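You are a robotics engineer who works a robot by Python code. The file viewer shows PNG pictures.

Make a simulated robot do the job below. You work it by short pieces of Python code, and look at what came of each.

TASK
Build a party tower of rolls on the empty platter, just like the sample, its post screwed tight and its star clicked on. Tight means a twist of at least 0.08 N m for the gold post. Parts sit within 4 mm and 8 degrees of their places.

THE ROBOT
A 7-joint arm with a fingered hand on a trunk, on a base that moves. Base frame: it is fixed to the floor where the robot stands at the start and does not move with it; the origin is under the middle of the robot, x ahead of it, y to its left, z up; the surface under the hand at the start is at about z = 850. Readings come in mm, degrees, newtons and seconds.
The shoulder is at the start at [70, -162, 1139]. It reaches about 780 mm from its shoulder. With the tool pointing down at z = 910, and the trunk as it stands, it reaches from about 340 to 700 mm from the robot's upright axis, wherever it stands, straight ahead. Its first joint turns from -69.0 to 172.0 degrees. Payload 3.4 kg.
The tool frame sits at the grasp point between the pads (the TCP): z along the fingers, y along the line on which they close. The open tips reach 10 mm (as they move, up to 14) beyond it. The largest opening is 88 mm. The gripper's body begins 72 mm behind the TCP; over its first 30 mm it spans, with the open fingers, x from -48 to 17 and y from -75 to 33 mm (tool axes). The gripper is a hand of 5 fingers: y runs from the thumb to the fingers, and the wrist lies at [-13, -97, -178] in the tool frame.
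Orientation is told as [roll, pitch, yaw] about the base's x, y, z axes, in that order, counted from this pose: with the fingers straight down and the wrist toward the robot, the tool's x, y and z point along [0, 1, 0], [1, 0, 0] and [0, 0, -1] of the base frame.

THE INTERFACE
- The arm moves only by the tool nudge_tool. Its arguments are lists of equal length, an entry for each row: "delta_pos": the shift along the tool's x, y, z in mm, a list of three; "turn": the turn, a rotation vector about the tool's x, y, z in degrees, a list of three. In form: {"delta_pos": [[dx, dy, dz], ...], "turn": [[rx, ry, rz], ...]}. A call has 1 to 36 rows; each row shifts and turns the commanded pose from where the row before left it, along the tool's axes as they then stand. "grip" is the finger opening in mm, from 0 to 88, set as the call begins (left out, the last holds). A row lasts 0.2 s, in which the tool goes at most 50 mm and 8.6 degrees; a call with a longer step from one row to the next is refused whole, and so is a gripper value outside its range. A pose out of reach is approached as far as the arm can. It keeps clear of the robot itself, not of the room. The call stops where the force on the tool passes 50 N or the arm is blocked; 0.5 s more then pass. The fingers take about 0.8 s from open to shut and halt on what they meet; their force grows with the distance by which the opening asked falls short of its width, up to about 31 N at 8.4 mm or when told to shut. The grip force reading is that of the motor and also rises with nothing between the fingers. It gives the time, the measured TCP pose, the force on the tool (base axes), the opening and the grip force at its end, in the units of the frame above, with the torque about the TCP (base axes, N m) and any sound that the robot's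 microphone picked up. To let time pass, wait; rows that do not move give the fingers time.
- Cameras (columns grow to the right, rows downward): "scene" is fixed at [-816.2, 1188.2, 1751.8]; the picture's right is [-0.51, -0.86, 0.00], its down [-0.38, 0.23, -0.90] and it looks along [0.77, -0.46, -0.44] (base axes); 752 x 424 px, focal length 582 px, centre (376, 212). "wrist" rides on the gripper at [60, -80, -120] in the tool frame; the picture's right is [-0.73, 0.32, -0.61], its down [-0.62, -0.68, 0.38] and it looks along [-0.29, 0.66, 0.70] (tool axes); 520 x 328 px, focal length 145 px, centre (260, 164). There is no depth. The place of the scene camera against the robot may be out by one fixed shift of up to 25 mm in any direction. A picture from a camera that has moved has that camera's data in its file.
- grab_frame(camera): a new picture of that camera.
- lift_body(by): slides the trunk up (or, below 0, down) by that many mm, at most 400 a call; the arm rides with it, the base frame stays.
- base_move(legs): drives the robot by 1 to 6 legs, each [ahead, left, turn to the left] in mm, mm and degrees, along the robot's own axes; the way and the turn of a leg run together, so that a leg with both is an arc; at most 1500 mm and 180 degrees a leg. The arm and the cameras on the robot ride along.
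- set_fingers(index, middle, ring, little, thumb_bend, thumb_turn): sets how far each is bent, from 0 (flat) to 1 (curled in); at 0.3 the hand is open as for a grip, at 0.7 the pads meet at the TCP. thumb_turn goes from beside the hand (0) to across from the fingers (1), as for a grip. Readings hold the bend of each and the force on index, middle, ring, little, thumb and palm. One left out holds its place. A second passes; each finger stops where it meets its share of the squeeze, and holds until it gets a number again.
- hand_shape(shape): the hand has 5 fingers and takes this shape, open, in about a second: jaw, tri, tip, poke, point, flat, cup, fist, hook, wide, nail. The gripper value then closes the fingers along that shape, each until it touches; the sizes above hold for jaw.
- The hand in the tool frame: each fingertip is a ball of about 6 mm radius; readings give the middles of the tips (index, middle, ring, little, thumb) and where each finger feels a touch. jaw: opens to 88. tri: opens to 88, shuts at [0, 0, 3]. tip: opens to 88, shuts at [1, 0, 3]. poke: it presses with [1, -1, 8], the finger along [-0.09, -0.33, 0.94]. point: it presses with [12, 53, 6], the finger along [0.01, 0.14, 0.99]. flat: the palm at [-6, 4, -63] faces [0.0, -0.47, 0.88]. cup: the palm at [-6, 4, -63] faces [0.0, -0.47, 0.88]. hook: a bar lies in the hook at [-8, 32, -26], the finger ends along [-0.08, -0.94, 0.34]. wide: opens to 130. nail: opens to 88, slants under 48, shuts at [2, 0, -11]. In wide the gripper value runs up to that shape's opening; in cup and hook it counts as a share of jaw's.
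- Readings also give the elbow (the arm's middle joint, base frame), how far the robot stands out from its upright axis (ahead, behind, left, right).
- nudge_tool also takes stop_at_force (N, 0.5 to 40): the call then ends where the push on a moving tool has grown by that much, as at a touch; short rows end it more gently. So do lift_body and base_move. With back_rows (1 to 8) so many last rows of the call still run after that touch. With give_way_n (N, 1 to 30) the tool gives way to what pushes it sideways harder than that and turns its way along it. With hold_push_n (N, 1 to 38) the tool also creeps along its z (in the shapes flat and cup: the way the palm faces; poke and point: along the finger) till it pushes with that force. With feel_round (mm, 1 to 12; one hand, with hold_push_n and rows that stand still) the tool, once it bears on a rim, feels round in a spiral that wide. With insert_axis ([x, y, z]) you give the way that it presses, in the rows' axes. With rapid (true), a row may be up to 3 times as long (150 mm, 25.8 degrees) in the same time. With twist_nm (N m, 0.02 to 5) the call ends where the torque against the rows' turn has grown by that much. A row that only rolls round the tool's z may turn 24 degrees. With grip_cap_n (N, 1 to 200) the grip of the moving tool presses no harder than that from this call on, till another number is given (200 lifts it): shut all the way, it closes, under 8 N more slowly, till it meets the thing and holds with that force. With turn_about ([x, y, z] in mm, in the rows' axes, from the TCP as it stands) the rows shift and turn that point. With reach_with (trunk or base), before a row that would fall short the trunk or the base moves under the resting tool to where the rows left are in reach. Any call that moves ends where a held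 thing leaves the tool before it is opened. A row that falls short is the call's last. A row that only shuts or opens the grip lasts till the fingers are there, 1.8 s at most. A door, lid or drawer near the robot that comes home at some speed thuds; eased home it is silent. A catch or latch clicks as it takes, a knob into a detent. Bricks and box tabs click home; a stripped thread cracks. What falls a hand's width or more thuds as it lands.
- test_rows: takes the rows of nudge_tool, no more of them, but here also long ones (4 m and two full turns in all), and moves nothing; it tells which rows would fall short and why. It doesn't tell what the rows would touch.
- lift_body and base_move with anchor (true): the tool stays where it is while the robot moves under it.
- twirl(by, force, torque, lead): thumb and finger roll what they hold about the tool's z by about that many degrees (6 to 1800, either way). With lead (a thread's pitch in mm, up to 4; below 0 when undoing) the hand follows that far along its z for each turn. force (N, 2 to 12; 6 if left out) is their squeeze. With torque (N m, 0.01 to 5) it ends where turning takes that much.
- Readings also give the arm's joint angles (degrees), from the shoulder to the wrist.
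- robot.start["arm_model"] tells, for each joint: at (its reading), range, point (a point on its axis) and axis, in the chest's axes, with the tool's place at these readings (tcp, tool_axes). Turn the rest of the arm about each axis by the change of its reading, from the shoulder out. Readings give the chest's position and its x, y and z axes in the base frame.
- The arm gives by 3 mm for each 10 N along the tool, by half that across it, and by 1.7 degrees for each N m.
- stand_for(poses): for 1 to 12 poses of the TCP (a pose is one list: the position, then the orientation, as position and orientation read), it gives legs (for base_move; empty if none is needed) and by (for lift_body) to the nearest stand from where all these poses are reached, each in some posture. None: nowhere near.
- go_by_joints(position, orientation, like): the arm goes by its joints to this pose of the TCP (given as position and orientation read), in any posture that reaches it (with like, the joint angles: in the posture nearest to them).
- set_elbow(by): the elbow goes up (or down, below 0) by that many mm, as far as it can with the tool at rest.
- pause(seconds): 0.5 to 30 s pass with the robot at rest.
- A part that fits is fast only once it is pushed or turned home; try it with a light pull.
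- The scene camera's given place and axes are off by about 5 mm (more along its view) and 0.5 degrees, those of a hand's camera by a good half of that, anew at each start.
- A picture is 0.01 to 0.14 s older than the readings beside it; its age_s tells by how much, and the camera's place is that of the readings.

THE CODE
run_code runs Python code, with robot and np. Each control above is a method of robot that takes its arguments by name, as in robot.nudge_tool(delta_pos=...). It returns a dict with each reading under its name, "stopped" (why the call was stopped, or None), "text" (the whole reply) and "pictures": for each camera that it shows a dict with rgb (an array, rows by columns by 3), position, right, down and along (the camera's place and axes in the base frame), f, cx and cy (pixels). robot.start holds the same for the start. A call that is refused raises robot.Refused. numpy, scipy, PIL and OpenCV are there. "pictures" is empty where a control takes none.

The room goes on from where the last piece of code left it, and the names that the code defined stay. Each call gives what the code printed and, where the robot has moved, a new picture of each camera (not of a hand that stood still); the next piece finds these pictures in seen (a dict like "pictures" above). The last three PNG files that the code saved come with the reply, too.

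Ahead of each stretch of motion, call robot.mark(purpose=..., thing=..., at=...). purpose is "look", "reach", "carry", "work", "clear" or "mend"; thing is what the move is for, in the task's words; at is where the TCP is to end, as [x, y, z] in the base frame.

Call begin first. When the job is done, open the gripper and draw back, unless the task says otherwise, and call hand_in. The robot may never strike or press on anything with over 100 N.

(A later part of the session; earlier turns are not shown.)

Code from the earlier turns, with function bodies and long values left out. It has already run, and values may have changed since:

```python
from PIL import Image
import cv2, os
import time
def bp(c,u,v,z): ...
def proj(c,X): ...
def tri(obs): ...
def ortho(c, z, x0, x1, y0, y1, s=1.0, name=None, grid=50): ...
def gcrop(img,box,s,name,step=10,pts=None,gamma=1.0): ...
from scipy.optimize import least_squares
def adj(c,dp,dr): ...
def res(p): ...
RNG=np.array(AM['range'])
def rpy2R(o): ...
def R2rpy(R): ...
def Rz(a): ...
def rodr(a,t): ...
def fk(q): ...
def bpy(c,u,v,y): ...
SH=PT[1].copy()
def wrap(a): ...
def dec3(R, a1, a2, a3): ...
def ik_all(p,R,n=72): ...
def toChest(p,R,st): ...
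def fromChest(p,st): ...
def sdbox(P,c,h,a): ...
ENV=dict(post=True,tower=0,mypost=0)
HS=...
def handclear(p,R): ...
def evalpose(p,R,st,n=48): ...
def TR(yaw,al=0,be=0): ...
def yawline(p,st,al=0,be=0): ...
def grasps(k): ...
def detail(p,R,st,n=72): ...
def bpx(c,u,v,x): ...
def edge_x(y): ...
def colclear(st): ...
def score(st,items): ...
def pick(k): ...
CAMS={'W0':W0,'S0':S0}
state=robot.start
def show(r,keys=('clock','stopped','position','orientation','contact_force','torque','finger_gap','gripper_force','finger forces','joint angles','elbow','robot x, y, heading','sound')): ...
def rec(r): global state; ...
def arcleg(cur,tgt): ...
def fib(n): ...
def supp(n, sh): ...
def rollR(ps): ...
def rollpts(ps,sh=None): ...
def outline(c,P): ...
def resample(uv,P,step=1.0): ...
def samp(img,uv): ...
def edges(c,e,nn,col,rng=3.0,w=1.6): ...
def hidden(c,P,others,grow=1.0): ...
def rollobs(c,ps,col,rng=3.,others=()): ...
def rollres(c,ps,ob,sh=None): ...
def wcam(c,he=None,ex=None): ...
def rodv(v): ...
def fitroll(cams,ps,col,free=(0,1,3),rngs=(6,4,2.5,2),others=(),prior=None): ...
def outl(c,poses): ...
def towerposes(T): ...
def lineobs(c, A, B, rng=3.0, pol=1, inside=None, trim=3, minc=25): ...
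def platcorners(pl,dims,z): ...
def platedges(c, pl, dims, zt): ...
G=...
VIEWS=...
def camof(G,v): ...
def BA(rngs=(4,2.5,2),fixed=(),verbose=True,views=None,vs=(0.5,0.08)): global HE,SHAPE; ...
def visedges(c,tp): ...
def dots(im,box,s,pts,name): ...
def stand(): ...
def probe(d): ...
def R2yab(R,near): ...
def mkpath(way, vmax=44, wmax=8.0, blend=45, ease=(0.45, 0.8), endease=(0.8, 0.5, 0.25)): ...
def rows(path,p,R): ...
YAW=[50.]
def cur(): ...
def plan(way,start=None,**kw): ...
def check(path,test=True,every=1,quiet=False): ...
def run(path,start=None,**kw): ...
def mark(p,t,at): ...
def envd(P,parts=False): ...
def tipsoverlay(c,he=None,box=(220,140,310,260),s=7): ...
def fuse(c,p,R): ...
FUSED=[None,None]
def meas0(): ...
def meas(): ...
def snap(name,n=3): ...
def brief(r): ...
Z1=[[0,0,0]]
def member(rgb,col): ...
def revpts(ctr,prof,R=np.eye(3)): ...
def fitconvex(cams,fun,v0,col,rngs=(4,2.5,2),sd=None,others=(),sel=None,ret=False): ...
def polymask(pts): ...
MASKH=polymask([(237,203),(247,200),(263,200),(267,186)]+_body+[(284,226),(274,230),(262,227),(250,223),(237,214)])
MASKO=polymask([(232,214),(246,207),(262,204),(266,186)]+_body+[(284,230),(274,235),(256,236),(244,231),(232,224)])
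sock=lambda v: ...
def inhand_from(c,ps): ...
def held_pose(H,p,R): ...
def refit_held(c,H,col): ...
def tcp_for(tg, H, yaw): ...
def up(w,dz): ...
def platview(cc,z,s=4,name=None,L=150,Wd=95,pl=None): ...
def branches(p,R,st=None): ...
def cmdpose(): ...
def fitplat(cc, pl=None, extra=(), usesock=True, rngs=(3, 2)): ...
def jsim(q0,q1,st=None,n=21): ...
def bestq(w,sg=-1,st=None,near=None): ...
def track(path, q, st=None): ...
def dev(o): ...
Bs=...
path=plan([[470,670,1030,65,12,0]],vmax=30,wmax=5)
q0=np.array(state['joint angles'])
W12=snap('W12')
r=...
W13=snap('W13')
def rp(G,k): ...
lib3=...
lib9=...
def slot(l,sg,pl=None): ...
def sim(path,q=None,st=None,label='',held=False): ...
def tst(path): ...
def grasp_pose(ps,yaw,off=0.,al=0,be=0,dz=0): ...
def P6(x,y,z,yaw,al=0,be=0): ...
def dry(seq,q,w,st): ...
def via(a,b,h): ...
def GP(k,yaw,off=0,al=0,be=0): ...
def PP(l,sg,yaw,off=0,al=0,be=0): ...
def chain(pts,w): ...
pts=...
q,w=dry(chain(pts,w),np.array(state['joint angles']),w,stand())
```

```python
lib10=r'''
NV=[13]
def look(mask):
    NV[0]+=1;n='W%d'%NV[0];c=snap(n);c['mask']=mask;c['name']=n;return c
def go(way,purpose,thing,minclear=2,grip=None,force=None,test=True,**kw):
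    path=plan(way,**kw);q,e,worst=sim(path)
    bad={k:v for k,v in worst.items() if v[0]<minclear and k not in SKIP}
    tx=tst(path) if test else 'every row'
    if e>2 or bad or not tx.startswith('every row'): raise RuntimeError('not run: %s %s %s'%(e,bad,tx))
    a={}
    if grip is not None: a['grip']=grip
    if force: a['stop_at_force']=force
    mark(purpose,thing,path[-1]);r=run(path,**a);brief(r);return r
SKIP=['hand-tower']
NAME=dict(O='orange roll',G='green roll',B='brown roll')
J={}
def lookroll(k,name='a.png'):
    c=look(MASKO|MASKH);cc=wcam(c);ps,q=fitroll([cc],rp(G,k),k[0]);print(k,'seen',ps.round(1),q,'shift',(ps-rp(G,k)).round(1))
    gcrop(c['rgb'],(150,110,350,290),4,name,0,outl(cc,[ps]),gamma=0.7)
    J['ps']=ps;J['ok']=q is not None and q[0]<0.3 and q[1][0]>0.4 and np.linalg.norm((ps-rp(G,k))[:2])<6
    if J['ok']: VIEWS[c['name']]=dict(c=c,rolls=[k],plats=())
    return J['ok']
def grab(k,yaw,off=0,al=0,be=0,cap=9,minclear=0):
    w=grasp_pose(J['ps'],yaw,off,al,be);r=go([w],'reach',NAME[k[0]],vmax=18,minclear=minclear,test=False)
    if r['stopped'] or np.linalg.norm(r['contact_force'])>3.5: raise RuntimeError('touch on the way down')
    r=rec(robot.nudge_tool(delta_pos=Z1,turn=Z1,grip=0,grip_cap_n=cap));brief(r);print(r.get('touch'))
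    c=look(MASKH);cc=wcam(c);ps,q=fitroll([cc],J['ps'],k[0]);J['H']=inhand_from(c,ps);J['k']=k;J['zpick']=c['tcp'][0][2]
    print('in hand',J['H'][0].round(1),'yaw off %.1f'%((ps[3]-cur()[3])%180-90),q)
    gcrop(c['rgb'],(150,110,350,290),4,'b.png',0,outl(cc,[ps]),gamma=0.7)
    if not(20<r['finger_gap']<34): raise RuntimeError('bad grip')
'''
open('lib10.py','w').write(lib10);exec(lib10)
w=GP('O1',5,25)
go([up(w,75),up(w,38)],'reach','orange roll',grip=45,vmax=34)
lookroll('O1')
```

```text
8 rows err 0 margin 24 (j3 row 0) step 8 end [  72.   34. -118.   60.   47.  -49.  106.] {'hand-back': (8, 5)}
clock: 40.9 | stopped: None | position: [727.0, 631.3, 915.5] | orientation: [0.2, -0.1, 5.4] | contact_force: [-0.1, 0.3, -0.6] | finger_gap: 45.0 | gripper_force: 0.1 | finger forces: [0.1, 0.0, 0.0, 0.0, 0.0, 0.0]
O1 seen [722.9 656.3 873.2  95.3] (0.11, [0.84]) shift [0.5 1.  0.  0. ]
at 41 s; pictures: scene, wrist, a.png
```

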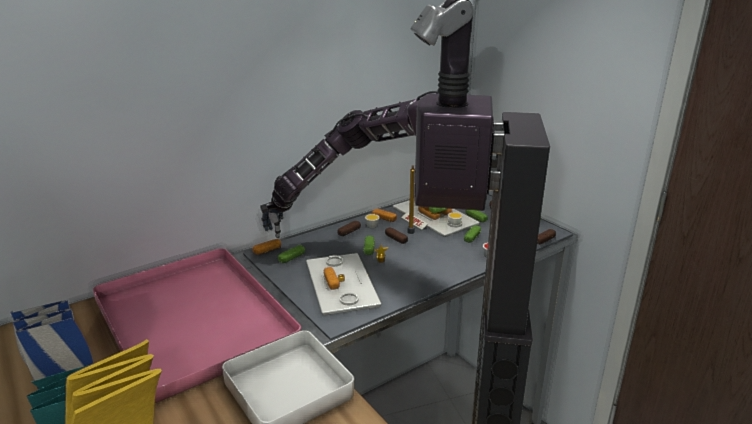

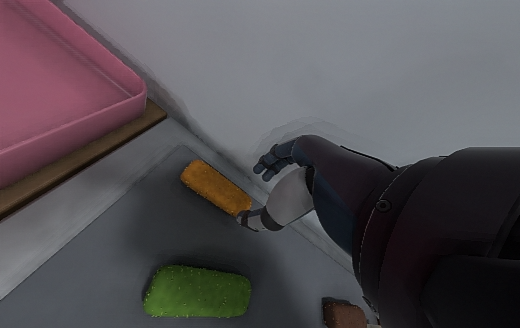

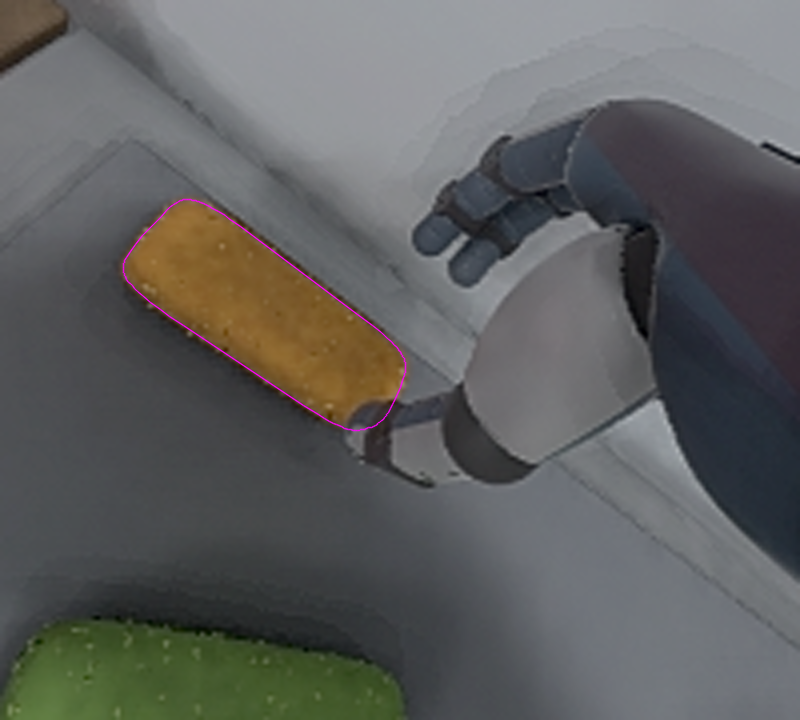

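```python
lib11=r'''
def held_model(H,v):
    # v: shift x, shift y, yaw, sag about the pinch axis (tool frame)
    piv=np.array([0,0,2.8]);Rr=rodv([0,v[3],0]);Ry=rodv([0,0,v[2]])
    return piv+Rr@(Ry@(H[0]+[v[0],v[1],0]-piv)),Rr@Ry@H[1]
def refit(c,H,col,sd=(.6,.6,1.,4.)):
    cc=wcam(c);v=np.zeros(4);q=None
    for rg in(4,2.5,2):
        o=rollobs(cc,held_pose(held_model(H,v),*c['tcp']),col,rg)
        if o is None: return v,None
        f=lambda u:np.r_[rollres(cc,held_pose(held_model(H,u),*c['tcp']),o)*min(1,(20/len(o['E']))**.5),0.3*u/np.array(sd)]
        s=least_squares(f,v,loss='soft_l1',f_scale=.3);v=s.x;q=(round(float(np.median(np.abs(rollres(cc,held_pose(held_model(H,v),*c['tcp']),o)))),2),round(float(o['frac']),2))
    return v,q
PLACED=[]
def lname(k,l,sg): return '%sL%d%s'%(k[0],l,'a' if sg>0 else 'b')
def fitshift(c,held=None,rngs=(3,2),sd=(1.,1.,.6,.15,.1,.1)):
    # this view's own pose error, from the platter's edges and the rolls already set
    ex=np.zeros(6);base=wcam(c);oc=[] if held is None else [held]
    def cam(e):
        d=dict(base);Rr=rodv(e[[4,5,3]]);p=c['tcp'][0];d['position']=p+Rr@(base['position']-p)+e[:3]
        for k in('right','down','along'): d[k]=Rr@base[k]
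        return d
    for rg in rngs:
        cc=cam(ex);zt=G['zt'][0]
        L=[(i,lineobs(cc,A,B,rg,inside=ctr)) for i,A,B,ctr in platedges(cc,G['pl'],G['pd'],zt)];L=[l for l in L if l[1]]
        O=[(k,rollobs(cc,rp(G,k),k[0],rg,[rp(G,j) for j in PLACED if j!=k]+oc)) for k in PLACED[-6:]];O=[o for o in O if o[1]]
        C=platcorners(G['pl'],G['pd'],zt+G['pd'][2])
        def f(e):
            cc=cam(e)
            return np.concatenate([0.4*(proj(cc,C[i]+(C[(i+1)%4]-C[i])*o['t'][:,None])-o['E'])@o['n'] for i,o in L]+[0.4*rollres(cc,rp(G,k),o) for k,o in O]+[0.3*e/np.array(sd)])
        s=least_squares(f,ex,loss='soft_l1',f_scale=.15);ex=s.x
    return ex,cam(ex),(round(float(np.median(np.abs(s.fun))/.4),2),[len(o['E']) for i,o in L],[len(o['E']) for k,o in O])
def settle(c,held=None):
    ex,cc,q=fitshift(c,held);p,R=c['tcp'];FUSED[1]=(p+ex[:3],rodv(ex[[4,5,3]])@R);print('view offset',ex.round(2),q);return cc
def carry(l,sg,yaw,vias,h=24,**kw):
    k=J['k'];w=tcp_for(slot(l,sg),J['H'],yaw);J.update(l=l,sg=sg,yaw=w[3])
    r=go(vias(w)+[up(w,h)],'carry',NAME[k[0]],**kw)
    if not(20<r['finger_gap']<34): raise RuntimeError('roll lost?')
    c=look(MASKH);v,q=refit(c,J['H'],k[0]);print('in-hand change',v.round(1),q)
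    J['H2']=held_model(J['H'],np.r_[v[:3],0]);J['v']=v;hp=held_pose(held_model(J['H'],v),*c['tcp'])
    cc=settle(c,hp);w=tcp_for(slot(l,sg),J['H2'],yaw);print('to go',(w-cur()).round(1));J['w']=w
    gcrop(c['rgb'],(130,110,350,320),4,'a.png',0,outl(cc,[rp(G,j) for j in PLACED[-3:]])+outl(wcam(c),[hp]),gamma=0.8)
    return q is not None and q[0]<0.3 and np.abs(v[:2]).max()<3 and np.linalg.norm((w-cur())[:2])<7
def setdown(over=1.0,force=2.5):
    k=J['k'];w=J['w'];r=go([up(w,10),up(w,-over)],'carry',NAME[k[0]],vmax=5,blend=4,force=force,minclear=0,test=False,ease=(1,),endease=(.6,.4))
    return checkset()
def checkset():
    k=J['k'];c=look(MASKH);v,q=refit(c,J['H'],k[0]);Hn=held_model(J['H'],v);cc=settle(c,held_pose(Hn,*c['tcp']));hp=held_pose(Hn,*meas());tg=slot(J['l'],J['sg'])
    e=np.r_[hp[:3]-tg[:3],(hp[3]-tg[3]+90)%180-90,hp[4]];print('at set-down: error xyz, yaw, pitch',e.round(1),q,'dz tcp %.1f'%(c['tcp'][0][2]-J['zpick']));J['hp']=hp;J['e']=e
    gcrop(c['rgb'],(130,110,350,320),4,'b.png',0,outl(cc,[tg]),gamma=0.8)
    return np.linalg.norm(e[:2])<2.0 and abs(e[3])<3 and -2.5<e[2]<3
def release(gap=41):
    k=J['k'];mark('clear',NAME[k[0]],cur());r=rec(robot.nudge_tool(delta_pos=Z1,turn=Z1,grip=gap));brief(r)
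    n=lname(k,J['l'],J['sg']);G['r'+n]=J['hp'][[0,1,3]].copy();PLACED.append(n);ENV['tower']=max(ENV['tower'],G['T'][2]+25.05*(J['l']+1))
    c=look(MASKO|MASKH);ex,cc,_=fitshift_skip(c,n);ps,q=fitroll([cc],rp(G,n),k[0],rngs=(3,2),prior=[.3,.3,.3]);tg=slot(J['l'],J['sg']);G['r'+n]=ps[[0,1,3]].copy()
    print('released: error',(ps-tg)[:2].round(1),'yaw %.1f'%((ps[3]-tg[3]+90)%180-90),q);VIEWS[c['name']]=dict(c=c,rolls=PLACED[-4:],plats=('pl',))
def fitshift_skip(c,n):
    PLACED.remove(n)
    try: return fitshift(c,rp(G,n))
    finally: PLACED.append(n)
def hi(w,z): w=np.array(w,float).copy();w[2]=z;return w
'''
open('lib11.py','w').write(lib11);exec(lib11);PLACED.append('OL0a')
grab('O1',5,off=25,cap=10)
c0=cur();w1=hi(c0,950);w1[0]-=15
carry(0,-1,74,lambda w:[w1,hi(w,955)],h=28,vmax=38,blend=35)
```

```text
5 rows err 0 margin 30 (j3 row 0) step 3 end [  65.   29. -116.   48.   47.  -43.  103.] {'hand-back': (6, 0)}
clock: 42.3 | stopped: None | position: [725.1, 631.5, 877.1] | orientation: [0.2, -0.1, 5.4] | contact_force: [0.9, -0.2, -0.1] | finger_gap: 45.0 | gripper_force: 0.0 | finger forces: [0.1, 0.0, 0.0, 0.1, 0.0, 0.1]
clock: 43.7 | stopped: None | position: [724.9, 631.6, 877.0] | orientation: [0.2, -0.1, 5.4] | contact_force: [-0.1, -0.3, -0.1] | finger_gap: 27.2 | gripper_force: 10.1 | finger forces: [3.2, 4.0, 0.0, 0.1, 7.5, 0.0]
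[[6.9, 14.5, 2.3], [-6.4, 14.6, 3.7], None, None, [0.1, -15.2, 2.0]]
in hand [25.3 -1.7  3.7] yaw off -1.0 (0.11, [0.74])
 14 rows err 0 margin 14 (j3 row 11) step 13 end [  66.   59. -131.  124.  -14.  -47.   97.] {'hand-back': (12, 0), 'hand-tower': (33, 13)}
clock: 47.6 | stopped: None | position: [449.3, 512.9, 916.8] | orientation: [0.0, 0.2, 74.5] | contact_force: [-0.1, -0.3, -1.2] | finger_gap: 26.9 | gripper_force: 10.2 | finger forces: [4.5, 4.9, 0.0, 0.0, 9.2, 0.1]
in-hand change [-0.4 -0.1 -0.6 -3.3] (0.04, 0.52)
view offset [-0.77  0.38  0.69 -0.02  0.    0.01] (0.05, [31, 55, 38], [70])
to go [ -0.3   0.  -29.5  -0.2  -0.3   0.2]
at 48 s; pictures: scene, wrist, b.png, a.png
```

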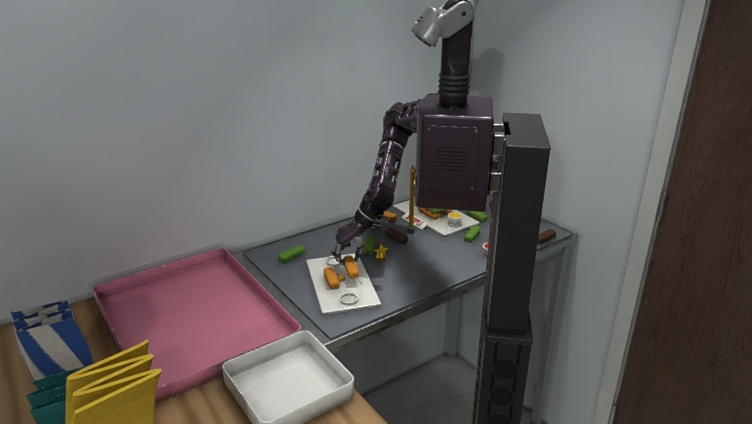

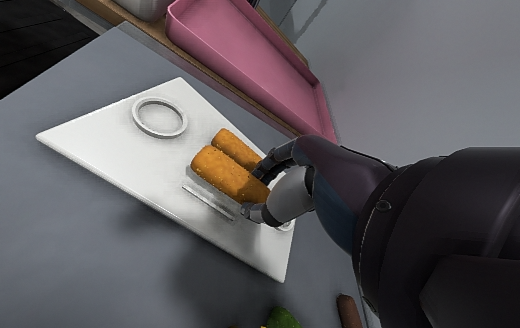

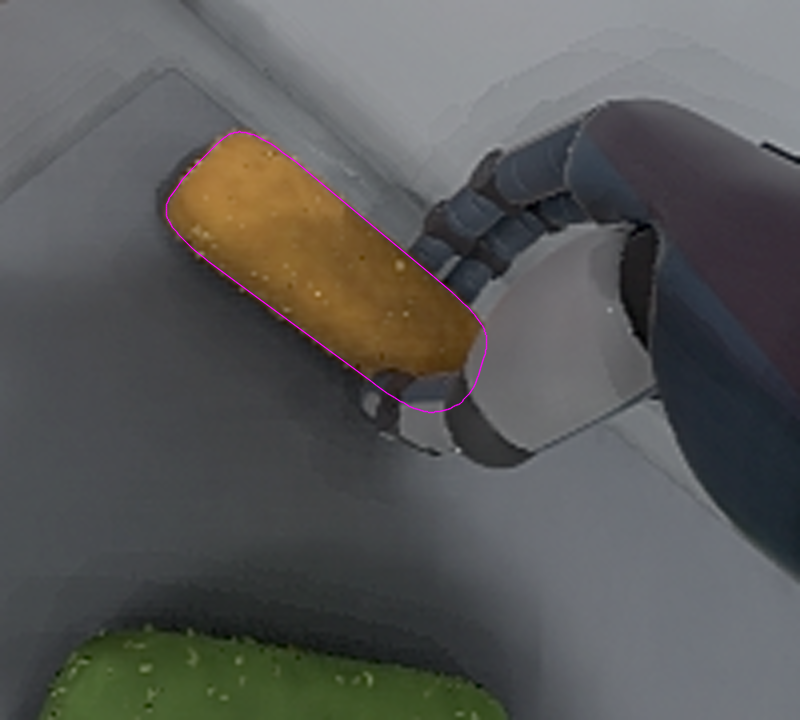

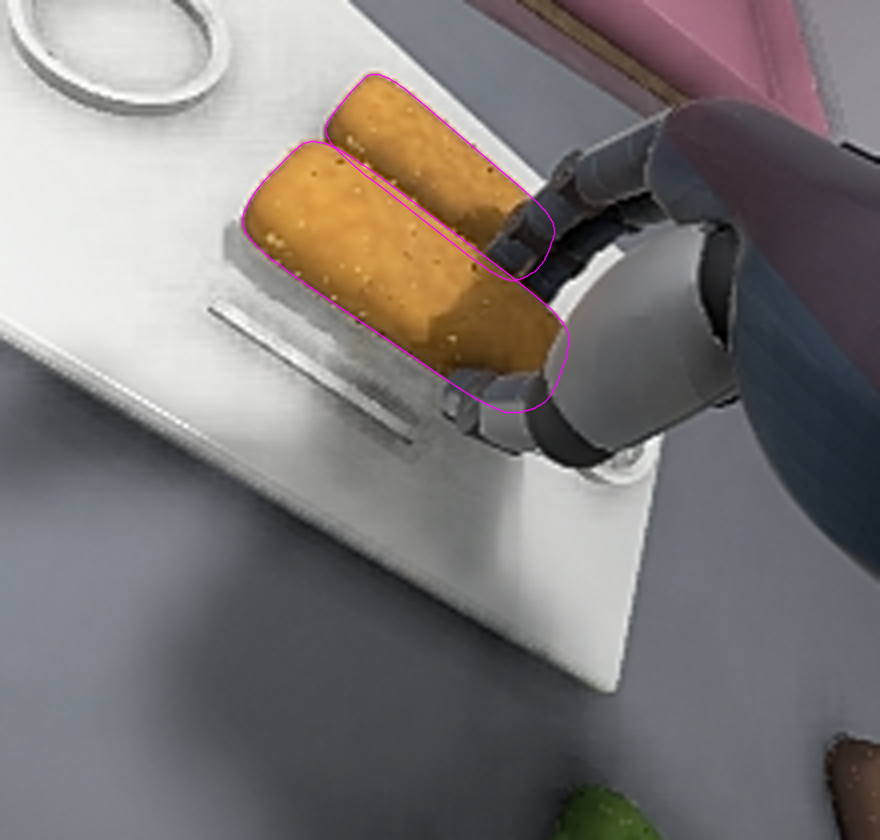

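```python
ok=setdown();print(ok,state.get('touch'))
```

```text
8 rows err 0 margin 19 (j4 row 0) step 1 end [  56.   58. -122.  119.  -15.  -45.   95.] {'hand-tower': (4, 7)}
clock: 49.9 | stopped: stopped in row 8: the force on the tool changed by as much as was asked; the commanded pose now lies on the row's line, as far along as the tool got | position: [447.1, 515.1, 889.2] | orientation: [0.5, -0.1, 74.5] | contact_force: [-0.1, 0.0, 0.3] | finger_gap: 24.9 | gripper_force: 9.9 | finger forces: [4.0, 5.1, 0.0, 0.0, 9.0, 0.0]
view offset [ 0.62  0.3   0.12 -0.01 -0.08  0.08] (0.09, [36, 55, 36], [110])
at set-down: error xyz, yaw, pitch [-0.4  2.3  1.2  0.7  0.1] (0.08, 0.67) dz tcp 12.6
False [[7.7, 15.4, 3.1], [-7.7, 15.1, 3.3], None, None, [0.9, -16.1, 3.2]]
at 50 s; pictures: scene, wrist, b.png
```

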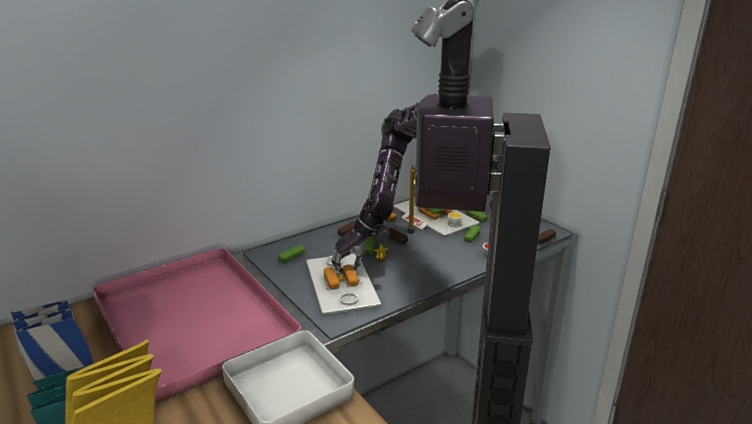

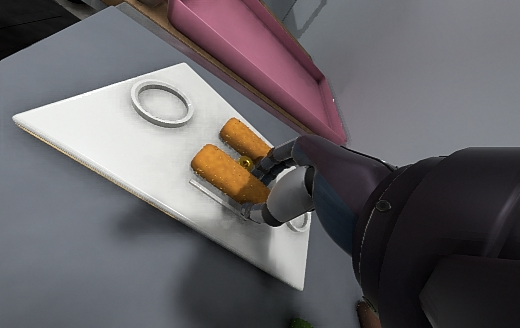

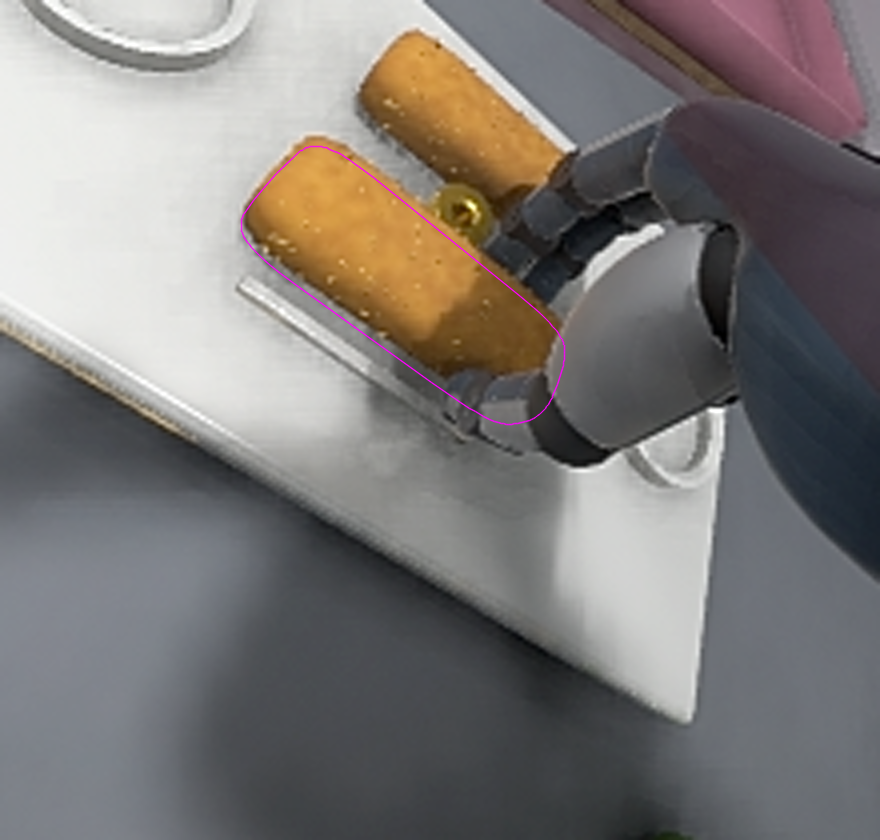

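```python
def trim(dz=0.,gain=1.0):
    e=J['e'];p,R=meas();d=np.r_[-e[:2]*gain,dz]
    mark('carry',NAME.get(J['k'][0],J['k']),p+d);r=rec(robot.nudge_tool(delta_pos=[[float(v) for v in R.T@d]],turn=[[0,0,float(np.clip(e[3],-4,4)) if abs(e[3])>1.5 else 0]]));brief(r)
    return checkset()
print(cmdpose(),meas0()[0],J['w'])
if trim(gain=1.1): release()
```

```text
[447.49026625 514.56290659 888.63909178] [447.1 515.1 889.2] [448.11521148 513.42442387 888.38386218  74.3196356   -0.08753074   0.22490432]
clock: 50.5 | stopped: None | position: [448.4, 512.1, 889.5] | orientation: [0.5, -0.1, 74.5] | contact_force: [-0.9, 0.0, 1.0] | finger_gap: 24.9 | gripper_force: 10.0 | finger forces: [4.1, 5.3, 0.0, 0.1, 9.0, 0.0]
view offset [ 0.64 -0.05  0.49  0.01 -0.06  0.08] (0.1, [34, 55, 33], [109])
at set-down: error xyz, yaw, pitch [ 0.3 -0.4  1.1  0.9  0.4] (0.08, 0.68) dz tcp 12.3
clock: 51.8 | stopped: None | position: [448.4, 512.0, 889.2] | orientation: [0.5, -0.1, 74.5] | contact_force: [0.5, -0.3, -0.6] | finger_gap: 41.3 | gripper_force: 0.1 | finger forces: [0.1, 0.1, 0.1, 0.1, 0.0, 0.1]
released: error [0.3 0.1] yaw 1.3 (0.09, [0.67])
at 52 s; pictures: scene, wrist, b.png
```

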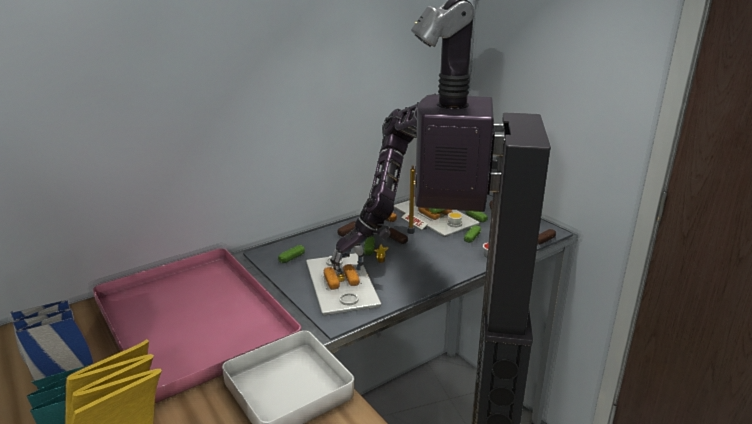

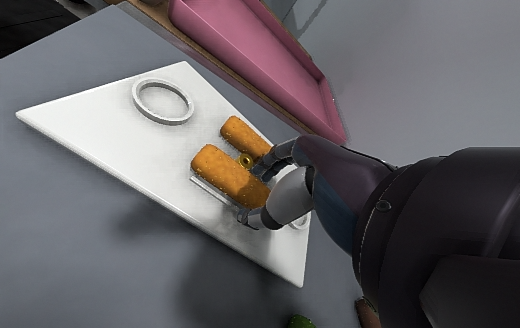

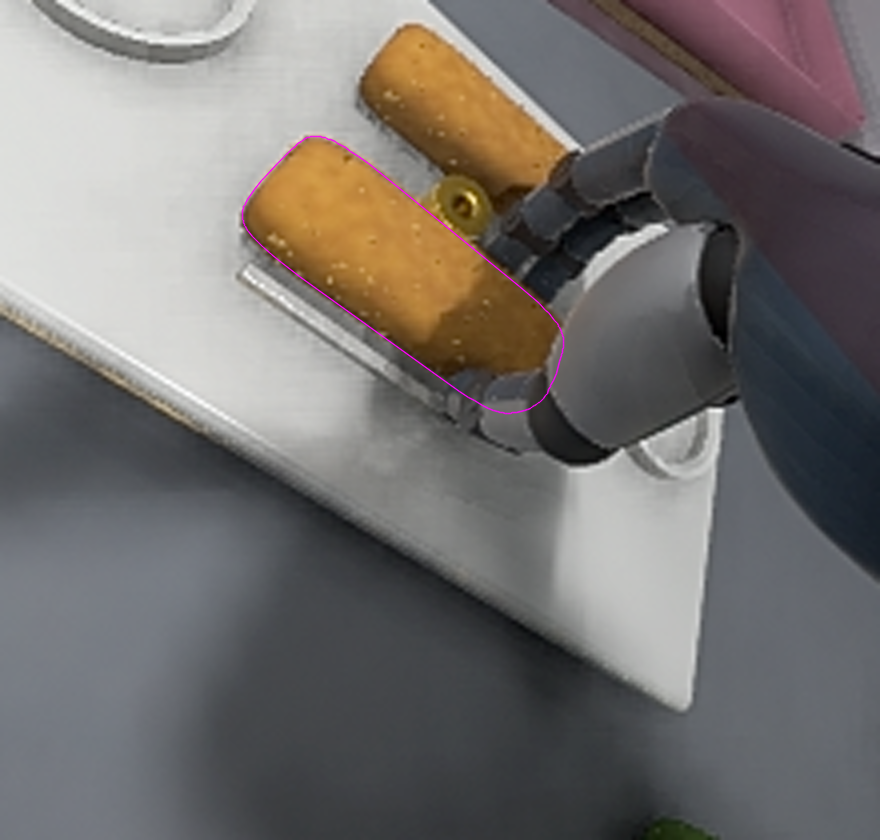

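```python
lib12=r'''
def cost_path(path,q,st,held=None,want=22,endq=None):
    T=track(path,q,st);c=0;pen=0
    s=np.linspace(0,1,8)[:,None];rad=np.r_[np.full(8,48.),np.full(7,42.)];S_=HS if held is None else np.r_[HS,held]
    n=len(path);mins=[1e9,1e9,1e9]
    for i,(w,t) in enumerate(zip(path,T)):
        R=TR(*w[3:]);P=S_[:,:3]@R.T+w[:3];d=envd(P,True)
        near=min(np.linalg.norm(w[:2]-path[0][:2]),np.linalg.norm(w[:2]-path[-1][:2]))
        lim=min(want,2+near*0.5)
        for k,v in d.items():
            x=(v-S_[:,3]).min()
            if k=='tower' and near<3: continue
            pen+=max(0,lim-x)**2*0.02;mins[0]=min(mins[0],x)
        p,Rc,ps,_=fk(t[:7]);A=np.r_[SH+(ps[3]-SH)*(.45+.55*s),ps[3]+(ps[5]-ps[3])*s[:-1]];Aw=fromChest(A,st)
        x=min((envd(Aw)-rad).min(),Aw[:,2].min()-948);pen+=max(0,30-x)**2*0.02;mins[1]=min(mins[1],x)
        B=np.r_[A,S_[:,:3]@Rc.T+p];rb=np.r_[rad,S_[:,3]]
        x=(np.minimum(sdbox(B,np.array([20,0,-30.]),np.array([90,95,105.]),0),sdbox(B,np.array([20,0,200.]),np.array([80,60,110.]),0))-rb).min();pen+=max(0,15-x)**2*0.02
    m=np.minimum(T[:,:7]-RNG[:,0],RNG[:,1]-T[:,:7]).min(1);pen+=(np.maximum(0,6-m)**2).sum()*0.02+max(0,12-m[-1])*0.3
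    dq=np.abs(np.diff(np.r_[q[None],T[:,:7]],axis=0)).max(1);pen+=(np.maximum(0,dq-18)**2).sum()*0.02+T[:,7].sum()*1.0
    L=np.linalg.norm(np.diff(path[:,:3],axis=0),axis=1).sum()/40+np.linalg.norm(np.diff(path[:,3:],axis=0),axis=1).sum()/16
    return L+pen,T[-1,:7]
HELD=np.array([[-32,-1,4,17],[0,-1,4,17],[32,-1,4,17.]])
def autovias(a,b,q=None,st=None,held=None,zmin=935,rise=38,drop=22,iters=70,seed=0,vmax=40,out=(0,0),inn=(0,0),x0=None):
    # a -> straight up -> one free middle point -> straight down to b
    st=st or stand();q=np.array(state['joint angles'] if q is None else q,float);rs=np.random.RandomState(seed)
    za=max(a[2]+rise,zmin);zb=max(b[2]+drop,zmin)
    def way(x):
        A=hi(a,za+x[0]);A[:2]+=out;B=hi(b,zb+x[1]);B[:2]+=inn;M=(A+B)/2;M[:3]+=x[2:5];M[2]=max(M[2],zmin);M[3]+=x[5];M[4:]+=x[6:8]
        return [A,M,B]
    def f(x):
        pa=mkpath([a]+way(x)+[b],vmax=vmax,blend=[26,150,26]);return cost_path(pa,q,st,held)[0]
    x=np.zeros(8) if x0 is None else np.array(x0,float);c=f(x);base=np.linalg.norm((hi(a,za)-hi(b,zb))[:3])/40+abs(a[3]-b[3])/16+(za-a[2]+zb-b[2])/40
    sd=np.array([25,25,45,45,35,18,6,6.])
    for it in range(iters):
        if c<base+0.6: break
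        y=x+rs.randn(8)*sd*(rs.rand(8)<0.45)*(1 if it<iters*.6 else .4);y[:2]=np.maximum(y[:2],0);y[6:]=np.clip(y[6:],-18,18);cy=f(y)
        if cy<c: x,c=y,cy
    print('vias cost %.1f (base %.1f)'%(c,base),x.round(0));return way(x)
AUTO=dict(vmax=40,blend=[26,150,26])
def startpose():
    p,R=meas();pc=cmdpose()
    if isinstance(pc,str): return p,R
    p0=CAMS['W%d'%NV[0]]['tcp'][0] if FUSED[0] is state else meas0()[0]
    return p+0.5*np.clip(pc-p0,-3,3),R
def go(way,purpose,thing,minclear=2,grip=None,force=None,test=True,**kw):
    sp=startpose();path=plan(way,start=np.r_[sp[0],R2yab(sp[1],YAW[0])],**kw);q,e,worst=sim(path)
    bad={k:v for k,v in worst.items() if v[0]<minclear and k not in SKIP}
    tx=tst(path) if test else 'every row'
    if e>2 or bad or not tx.startswith('every row'): raise RuntimeError('not run: %s %s %s'%(e,bad,tx))
    a={}
    if grip is not None: a['grip']=grip
    if force: a['stop_at_force']=force
    mark(purpose,thing,path[-1]);r=run(path,start=sp,**a);brief(r)
    if np.abs(q-r['joint angles']).max()>6 and not r['stopped']: print('  joints differ',r['joint angles'])
    return r
def reach(k,yaw,off=0,al=0,be=0,grip=45,h=36,**kw):
    w=up(GP(k,yaw,off,al,be),h);v=autovias(cur(),w,**kw);go(v+[w],'reach',NAME[k[0]],grip=grip,**AUTO);return lookroll(k)
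def carryauto(l,sg,yaw,h=20,**kw):
    c0=cur();z=max(ENV['tower']+42,940)
    return carry(l,sg,yaw,lambda w:autovias(c0,up(w,h),held=HELD,**kw),h=h,**AUTO)
'''
open('lib12.py','w').write(lib12);exec(lib12)
t=time.time();print(reach('G1',18,grip=43),time.time()-t)
```

```text
vias cost 9.7 (base 10.6) [0. 0. 0. 0. 0. 0. 0. 0.]
 11 rows err 0 margin 17 (j4 row 1) step 6 end [  65.   45. -108.   88.   26.  -59.  108.] {'hand-tower': (22, 0)}
clock: 54.7 | stopped: None | position: [642.1, 606.9, 911.9] | orientation: [-0.1, -0.1, 18.0] | contact_force: [-0.2, -0.5, -0.1] | finger_gap: 42.6 | gripper_force: 0.1 | finger forces: [0.0, 0.0, 0.1, 0.1, 0.1, 0.0]
G1 seen [638.2 608.9 873.2 107.7] (0.12, [0.66]) shift [-1.3  0.3  0.  -0.4]
True 7.42025089263916
at 55 s; pictures: scene, wrist, a.png
```

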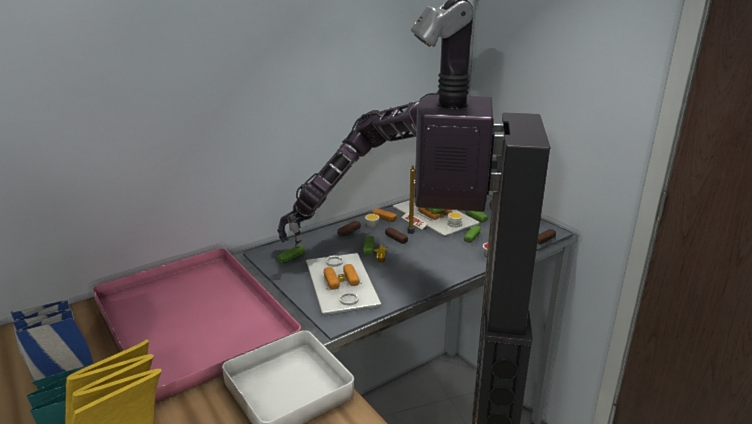

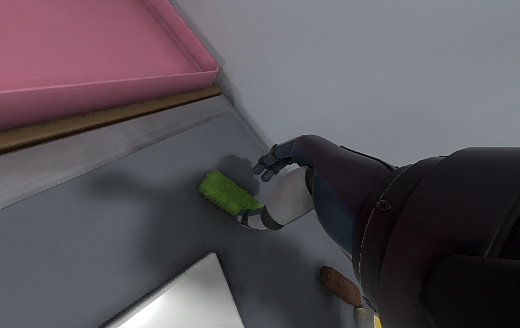

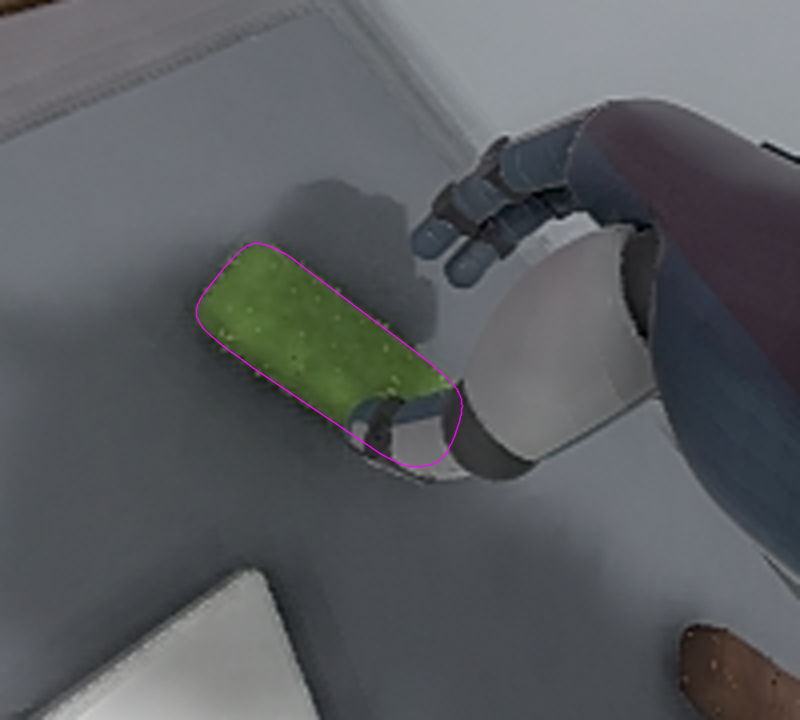

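```python
grab('G1',18)
print(carryauto(1,1,164,zmin=950,iters=120))
```

```text
4 rows err 0 margin 22 (j6 row 0) step 2 end [  61.   41. -108.   80.   24.  -56.  111.] {}
clock: 55.8 | stopped: None | position: [639.1, 609.3, 876.4] | orientation: [-0.1, 0.0, 17.6] | contact_force: [0.4, -0.7, -1.1] | finger_gap: 42.6 | gripper_force: 0.1 | finger forces: [0.0, 0.0, 0.0, 0.0, 0.0, 0.1]
clock: 57.3 | stopped: None | position: [639.2, 609.3, 876.4] | orientation: [-0.1, 0.0, 17.6] | contact_force: [0.2, 0.0, 0.4] | finger_gap: 25.5 | gripper_force: 9.0 | finger forces: [4.2, 4.5, 0.1, 0.0, 8.5, 0.0]
[[7.5, 14.7, 3.5], [-8.2, 15.1, 3.0], None, None, [0.1, -15.6, 2.8]]
in hand [-0.3 -2.9  3.8] yaw off -2.6 (0.29, [0.51])
vias cost 18.0 (base 17.8) [ 8. 15. 36. -2. 41. -8. 10.  4.]
 24 rows err 0 margin 11 (j3 row 14) step 12 end [  75.   46. -123.  105.  113.  -35.  -82.] {}
clock: 62.6 | stopped: None | position: [400.5, 553.5, 933.3] | orientation: [0.0, 0.0, 166.6] | contact_force: [0.5, -0.2, -0.8] | finger_gap: 25.1 | gripper_force: 9.4 | finger forces: [4.0, 4.4, 0.0, 0.1, 8.5, 0.0]
in-hand change [-0.3  0.3 -3.   2.1] (0.14, 0.52)
view offset [ 0.14  0.32  0.34 -0.02 -0.01 -0.04] (0.16, [51, 35, 10], [143, 185])
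to go [  0.2  -0.6 -20.2  -3.1   0.   -0.1]
True
at 63 s; pictures: scene, wrist, b.png, a.png
```

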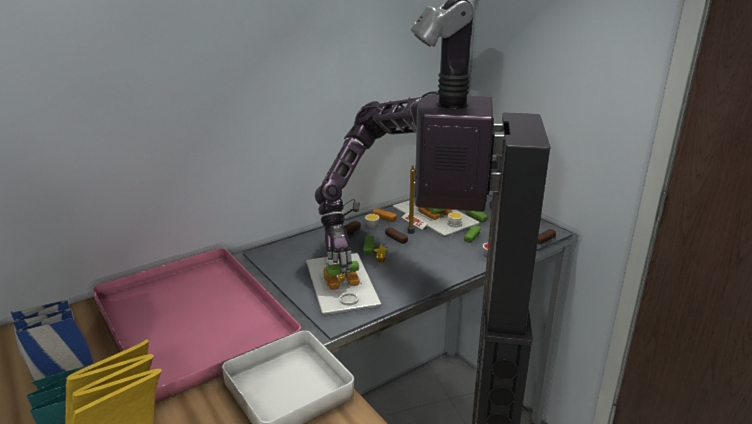

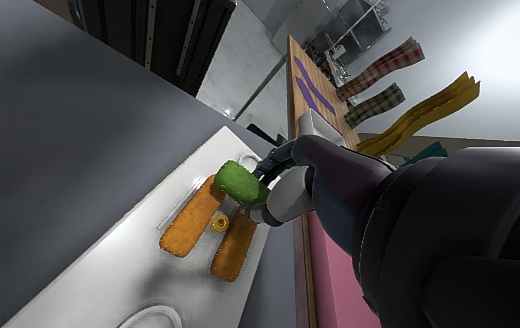

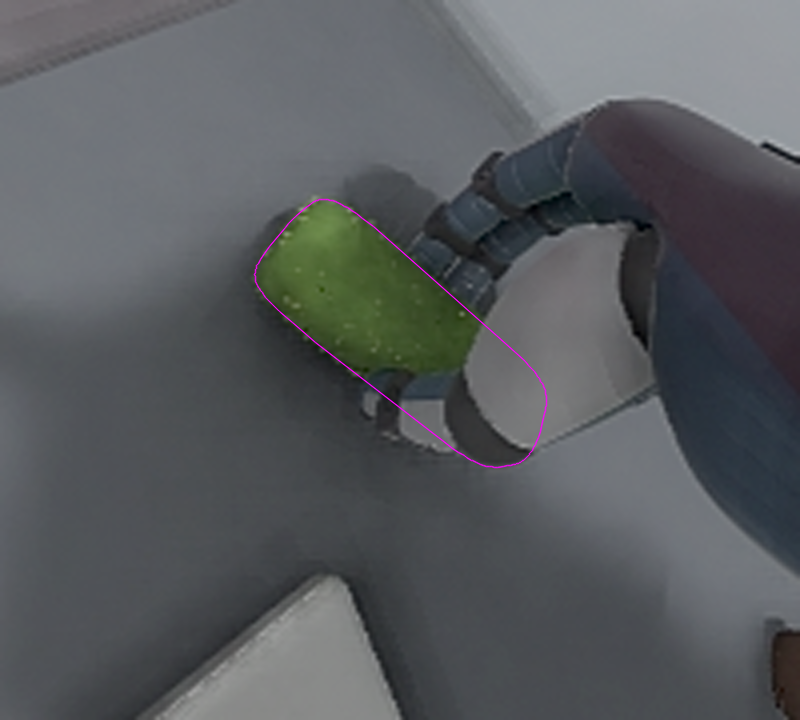

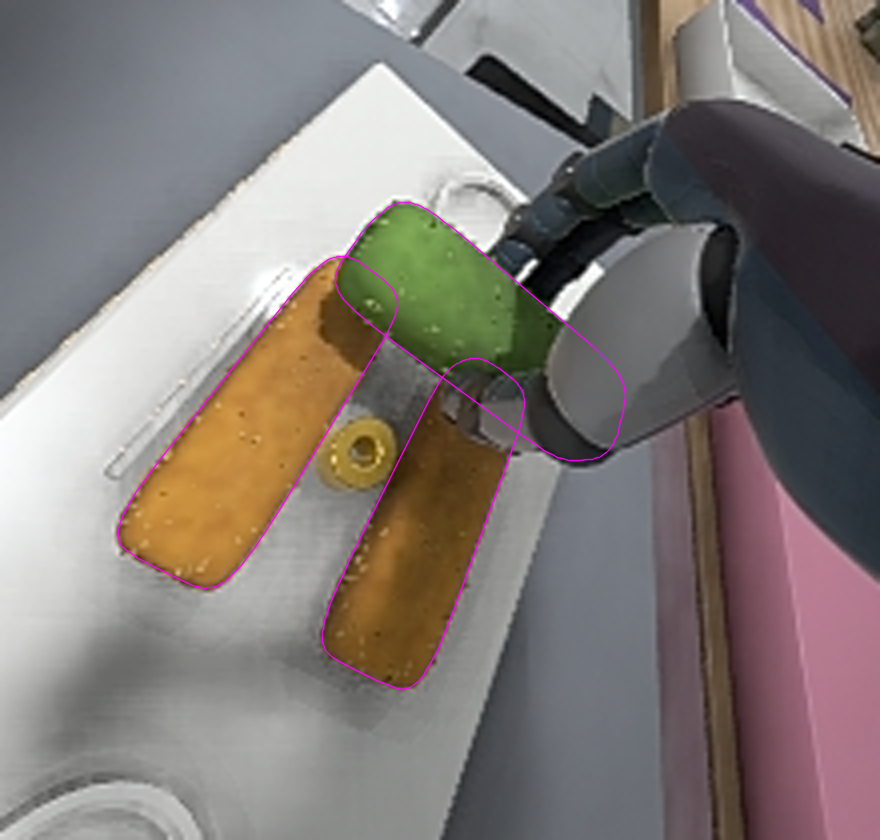

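```python
cN=CAMS['W%d'%NV[0]];hp=held_pose(J['H2'],*cN['tcp'])
m=np.zeros((328,520),np.uint8);cv2.fillPoly(m,[outline(wcam(cN),rollpts(hp))[0].round().astype(np.int32)],1)
cV=dict(cN);cV['mask']=MASKH|(cv2.dilate(m,np.ones((5,5),np.uint8))>0)
VIEWS[cN['name']]=dict(c=cV,rolls=list(PLACED),plats=('pl',))
t=time.time();BA((2,2),verbose=1);print(time.time()-t)
for n in PLACED: print(n,(rp(G,n)-slot(int(n[2]),1 if n[3]=='a' else -1)).round(1))
import matplotlib
```

```text
W0:0.08 W1:0.11 S0:0.14 W2:0.09 W3:0.06 S1:0.14 W4:0.07 W8:0.06 W5:0.09 W7:0.08 W11:0.06 W12:0.08 W13:0.07 W14:0.05 W19:0.06 W20:0.10 W22:0.09
he [ 0.56 -1.11 -3.1  -0.03  0.28 -0.18] +- [0.95 0.66 1.07 0.06 0.06 0.06]
sc [-11.44 -10.49  12.3   -0.1   -0.38   0.27] +- [2.41 2.07 2.78 0.04 0.07 0.08]
sh [44.69 15.34 12.44  6.2   3.15] +- [0.09 0.05 0.17 0.11 0.1 ]
zt [860.93] +- [1.52]
T [645.93  63.53 872.33   4.76  25.05  28.94  29.23] +- [0.57 0.5  1.49 0.21 0.05 0.18 0.17]
pl [431.53 546.06 -16.04] +- [0.32 0.31 0.08]
spl [646.72  63.8    4.75] +- [2.26 0.63 0.25]
pd [138.85  79.19  10.2 ] +- [0.22 0.15 0.36]
7.688508033752441
OL0a [-1.7 -0.1  0.   1.8]
OL0b [  0.4   0.1   0.  181.2]
Traceback (most recent call last):
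  File "code46", line 8, in <module>
    import matplotlib
ModuleNotFoundError: No module named 'matplotlib'
at 63 s; pictures: none, as the robot has not moved
```

```python
acc={}
for v,V in VIEWS.items():
    if v[0]!='W': continue
    c=camof(G,v)
    for k in V['rolls']:
        ps=rp(G,k)
        if np.linalg.norm(ps[:3]-c['position'])>230: continue
        o=rollobs(c,ps,k[0],2.5,[rp(G,j) for j in V['rolls'] if j!=k and j[1]=='L' and k[1]=='L'])
        if not o: continue
        L=(o['P']-ps[:3])@rollR(ps);rr=rollres(c,ps,o)*((o['P']-c['position'])@c['along'])/c['f']
        for x,z,e in zip(np.abs(L[:,0]),L[:,2],rr): acc.setdefault((k[0],'top' if z>0 else 'bot',int(x//7.5)),[]).append(e)
for col in 'OG':
    for tb in('top','bot'): print(col,tb,[ (round(float(np.median(acc[(col,tb,i)])),2),len(acc[(col,tb,i)])) if (col,tb,i) in acc else None for i in range(6)])
cp=CAMS['W%d'%(NV[0]-1)]
ims=[]
for c in(cp,cN):
    v,q=refit(c,(np.array([-0.3,-2.4,3.8]),TR(0).T@Rz(90)),'G',sd=(2,2,1.,1.));Hn=held_model((np.array([-0.3,-2.4,3.8]),TR(0).T@Rz(90)),v);print(v,q,Hn[0]);ps=held_pose(Hn,*c['tcp']);o=rollobs(wcam(c),ps,'G',2.5)
    ims.append(gcrop(c['rgb'],(205,150,285,215),8,None,0,outl(wcam(c),[ps])+list(o['E'][::2]),gamma=.6))
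Image.fromarray(np.concatenate(ims,1)).save('a.png')
```

```text
O top [(0.06, 106), (0.06, 118), (-0.0, 118), (-0.0, 106), (0.02, 107), (-0.03, 253)]
O bot [(0.03, 108), (0.0, 115), (0.01, 108), (-0.02, 111), (-0.1, 108), (0.02, 236)]
G top [(0.09, 77), (-0.01, 80), (-0.02, 75), (-0.06, 64), (-0.06, 78), (-0.08, 200)]
G bot [(-0.22, 58), (-0.04, 53), (-0.27, 52), (-0.24, 53), (-0.24, 45), (-0.03, 105)]
[-0.32354077 -0.08450234  0.16857063  3.31180639] (0.2, 0.52) [-0.55742951 -2.48632611  3.83392929]
[-0.70619747  0.2038376  -0.11611289  1.24572244] (0.14, 0.52) [-0.98866693 -2.19411878  3.82173535]
at 63 s; pictures: a.png
```

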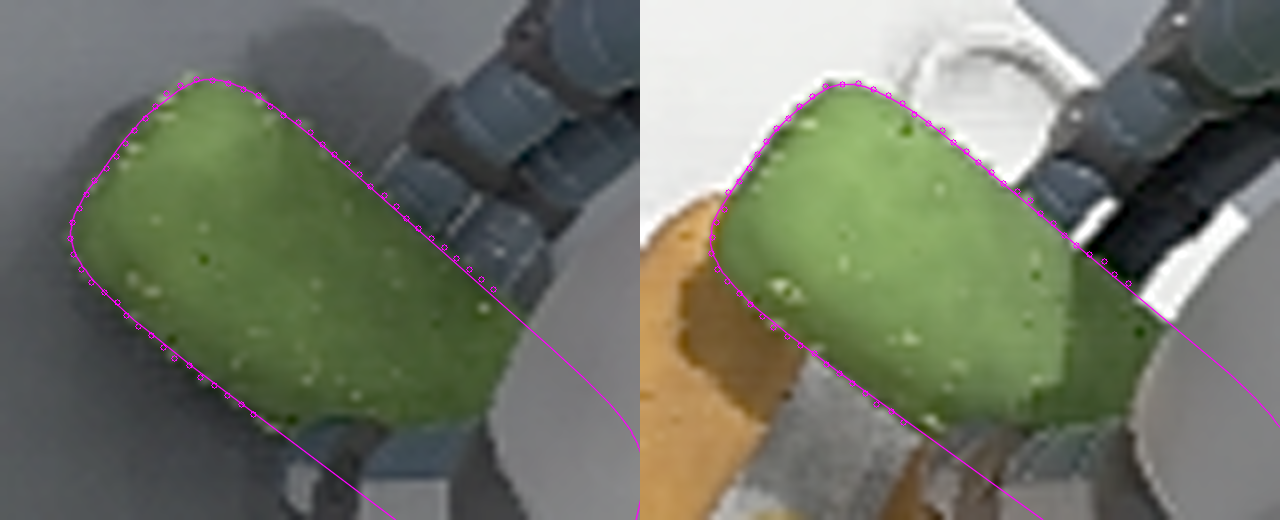

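```python
lib13=r'''
def refit(c,H,col,sd=(.6,.6,1.,3.)):
    cc=wcam(c);v=np.zeros(5);q=None;sd=np.r_[sd,.4]
    for rg in(4,2.5,2):
        o=rollobs(cc,held_pose(held_model(H,v),*c['tcp']),col,rg)
        if o is None: return v[:4],None
        g=lambda u:rollres(cc,held_pose(held_model(H,u),*c['tcp']),o)+u[4]
        s=least_squares(lambda u:np.r_[g(u)*min(1,(15/len(o['E']))**.5),0.3*u/sd],v,loss='soft_l1',f_scale=.3);v=s.x
        q=(round(float(np.median(np.abs(g(v)))),2),round(float(o['frac']),2))
    return v[:4],q
def grab(k,yaw,off=0,al=0,be=0,cap=9,minclear=0):
    w=grasp_pose(J['ps'],yaw,off,al,be);r=go([w],'reach',NAME[k[0]],vmax=18,minclear=minclear,test=False)
    if r['stopped'] or np.linalg.norm(r['contact_force'])>3.5: raise RuntimeError('touch on the way down')
    r=rec(robot.nudge_tool(delta_pos=Z1,turn=Z1,grip=0,grip_cap_n=cap));brief(r)
    c=look(MASKH);cc=wcam(c);H=inhand_from(c,J['ps']);v,q=refit(c,H,k[0],sd=(1.5,2.5,1.5,.2));J['H']=held_model(H,np.r_[v[:3],0]);J['k']=k;J['zpick']=c['tcp'][0][2]
    ps=held_pose(J['H'],*c['tcp']);print('in hand',J['H'][0].round(1),'yaw off %.1f'%((ps[3]-cur()[3])%180-90),v.round(1),q)
    gcrop(c['rgb'],(150,110,350,290),4,'c.png',0,outl(cc,[ps]),gamma=0.7)
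    if not(20<r['finger_gap']<34): raise RuntimeError('bad grip')
'''
open('lib13.py','w').write(lib13);exec(lib13)
H0=(np.array([-0.3,-2.4,3.8]),TR(0).T@Rz(90));v,q=refit(cN,H0,'G',sd=(2,2,1.2,1.5));print(v,q)
J['H']=J['H2']=held_model(H0,np.r_[v[:3],0]);settle(cN,held_pose(J['H'],*cN['tcp']));J['w']=tcp_for(slot(1,1),J['H2'],164);print(J['w'],cur())
ok=setdown();print(ok)
if ok: release()
```

```text
[-0.88409932  0.3355229  -0.05344255  0.48439792] (0.11, 0.52)
view offset [ 0.16  0.02  0.36 -0.01 -0.   -0.05] (0.14, [51, 35, 10], [143, 185])
[401.24991675 553.53428563 913.69528729 163.90612987   0.           0.        ] [400.79354304 554.46977214 933.83493546 166.66428795   0.03812914  -0.0451216 ]
 6 rows err 0 margin 29 (j3 row 1) step 1 end [  68.   46. -117.  102.  109.  -35.  -81.] {'hand-tower': (31, 5)}
clock: 64.5 | stopped: stopped in row 6: the force on the tool changed by as much as was asked; the commanded pose now lies on the row's line, as far along as the tool got | position: [402.1, 552.8, 913.4] | orientation: [-0.4, -0.1, 163.8] | contact_force: [0.5, 0.6, 1.1] | finger_gap: 25.1 | gripper_force: 8.6 | finger forces: [4.0, 4.5, 0.0, 0.0, 8.9, 0.0]
view offset [-0.77 -0.2   0.47  0.08  0.01 -0.04] (0.15, [49, 37, 14], [135, 172])
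at set-down: error xyz, yaw, pitch [-0.2  0.9  0.3  0.4  0.5] (0.1, 0.52) dz tcp 36.5
True
clock: 65.8 | stopped: None | position: [401.9, 552.3, 913.0] | orientation: [-0.4, -0.1, 163.8] | contact_force: [-0.4, 0.2, 0.3] | finger_gap: 40.8 | gripper_force: 0.0 | finger forces: [0.0, 0.0, 0.1, 0.0, 0.0, 0.1]
released: error [-0.2  0.5] yaw 0.4 (0.17, [0.51])
at 66 s; pictures: scene, wrist, b.png
```

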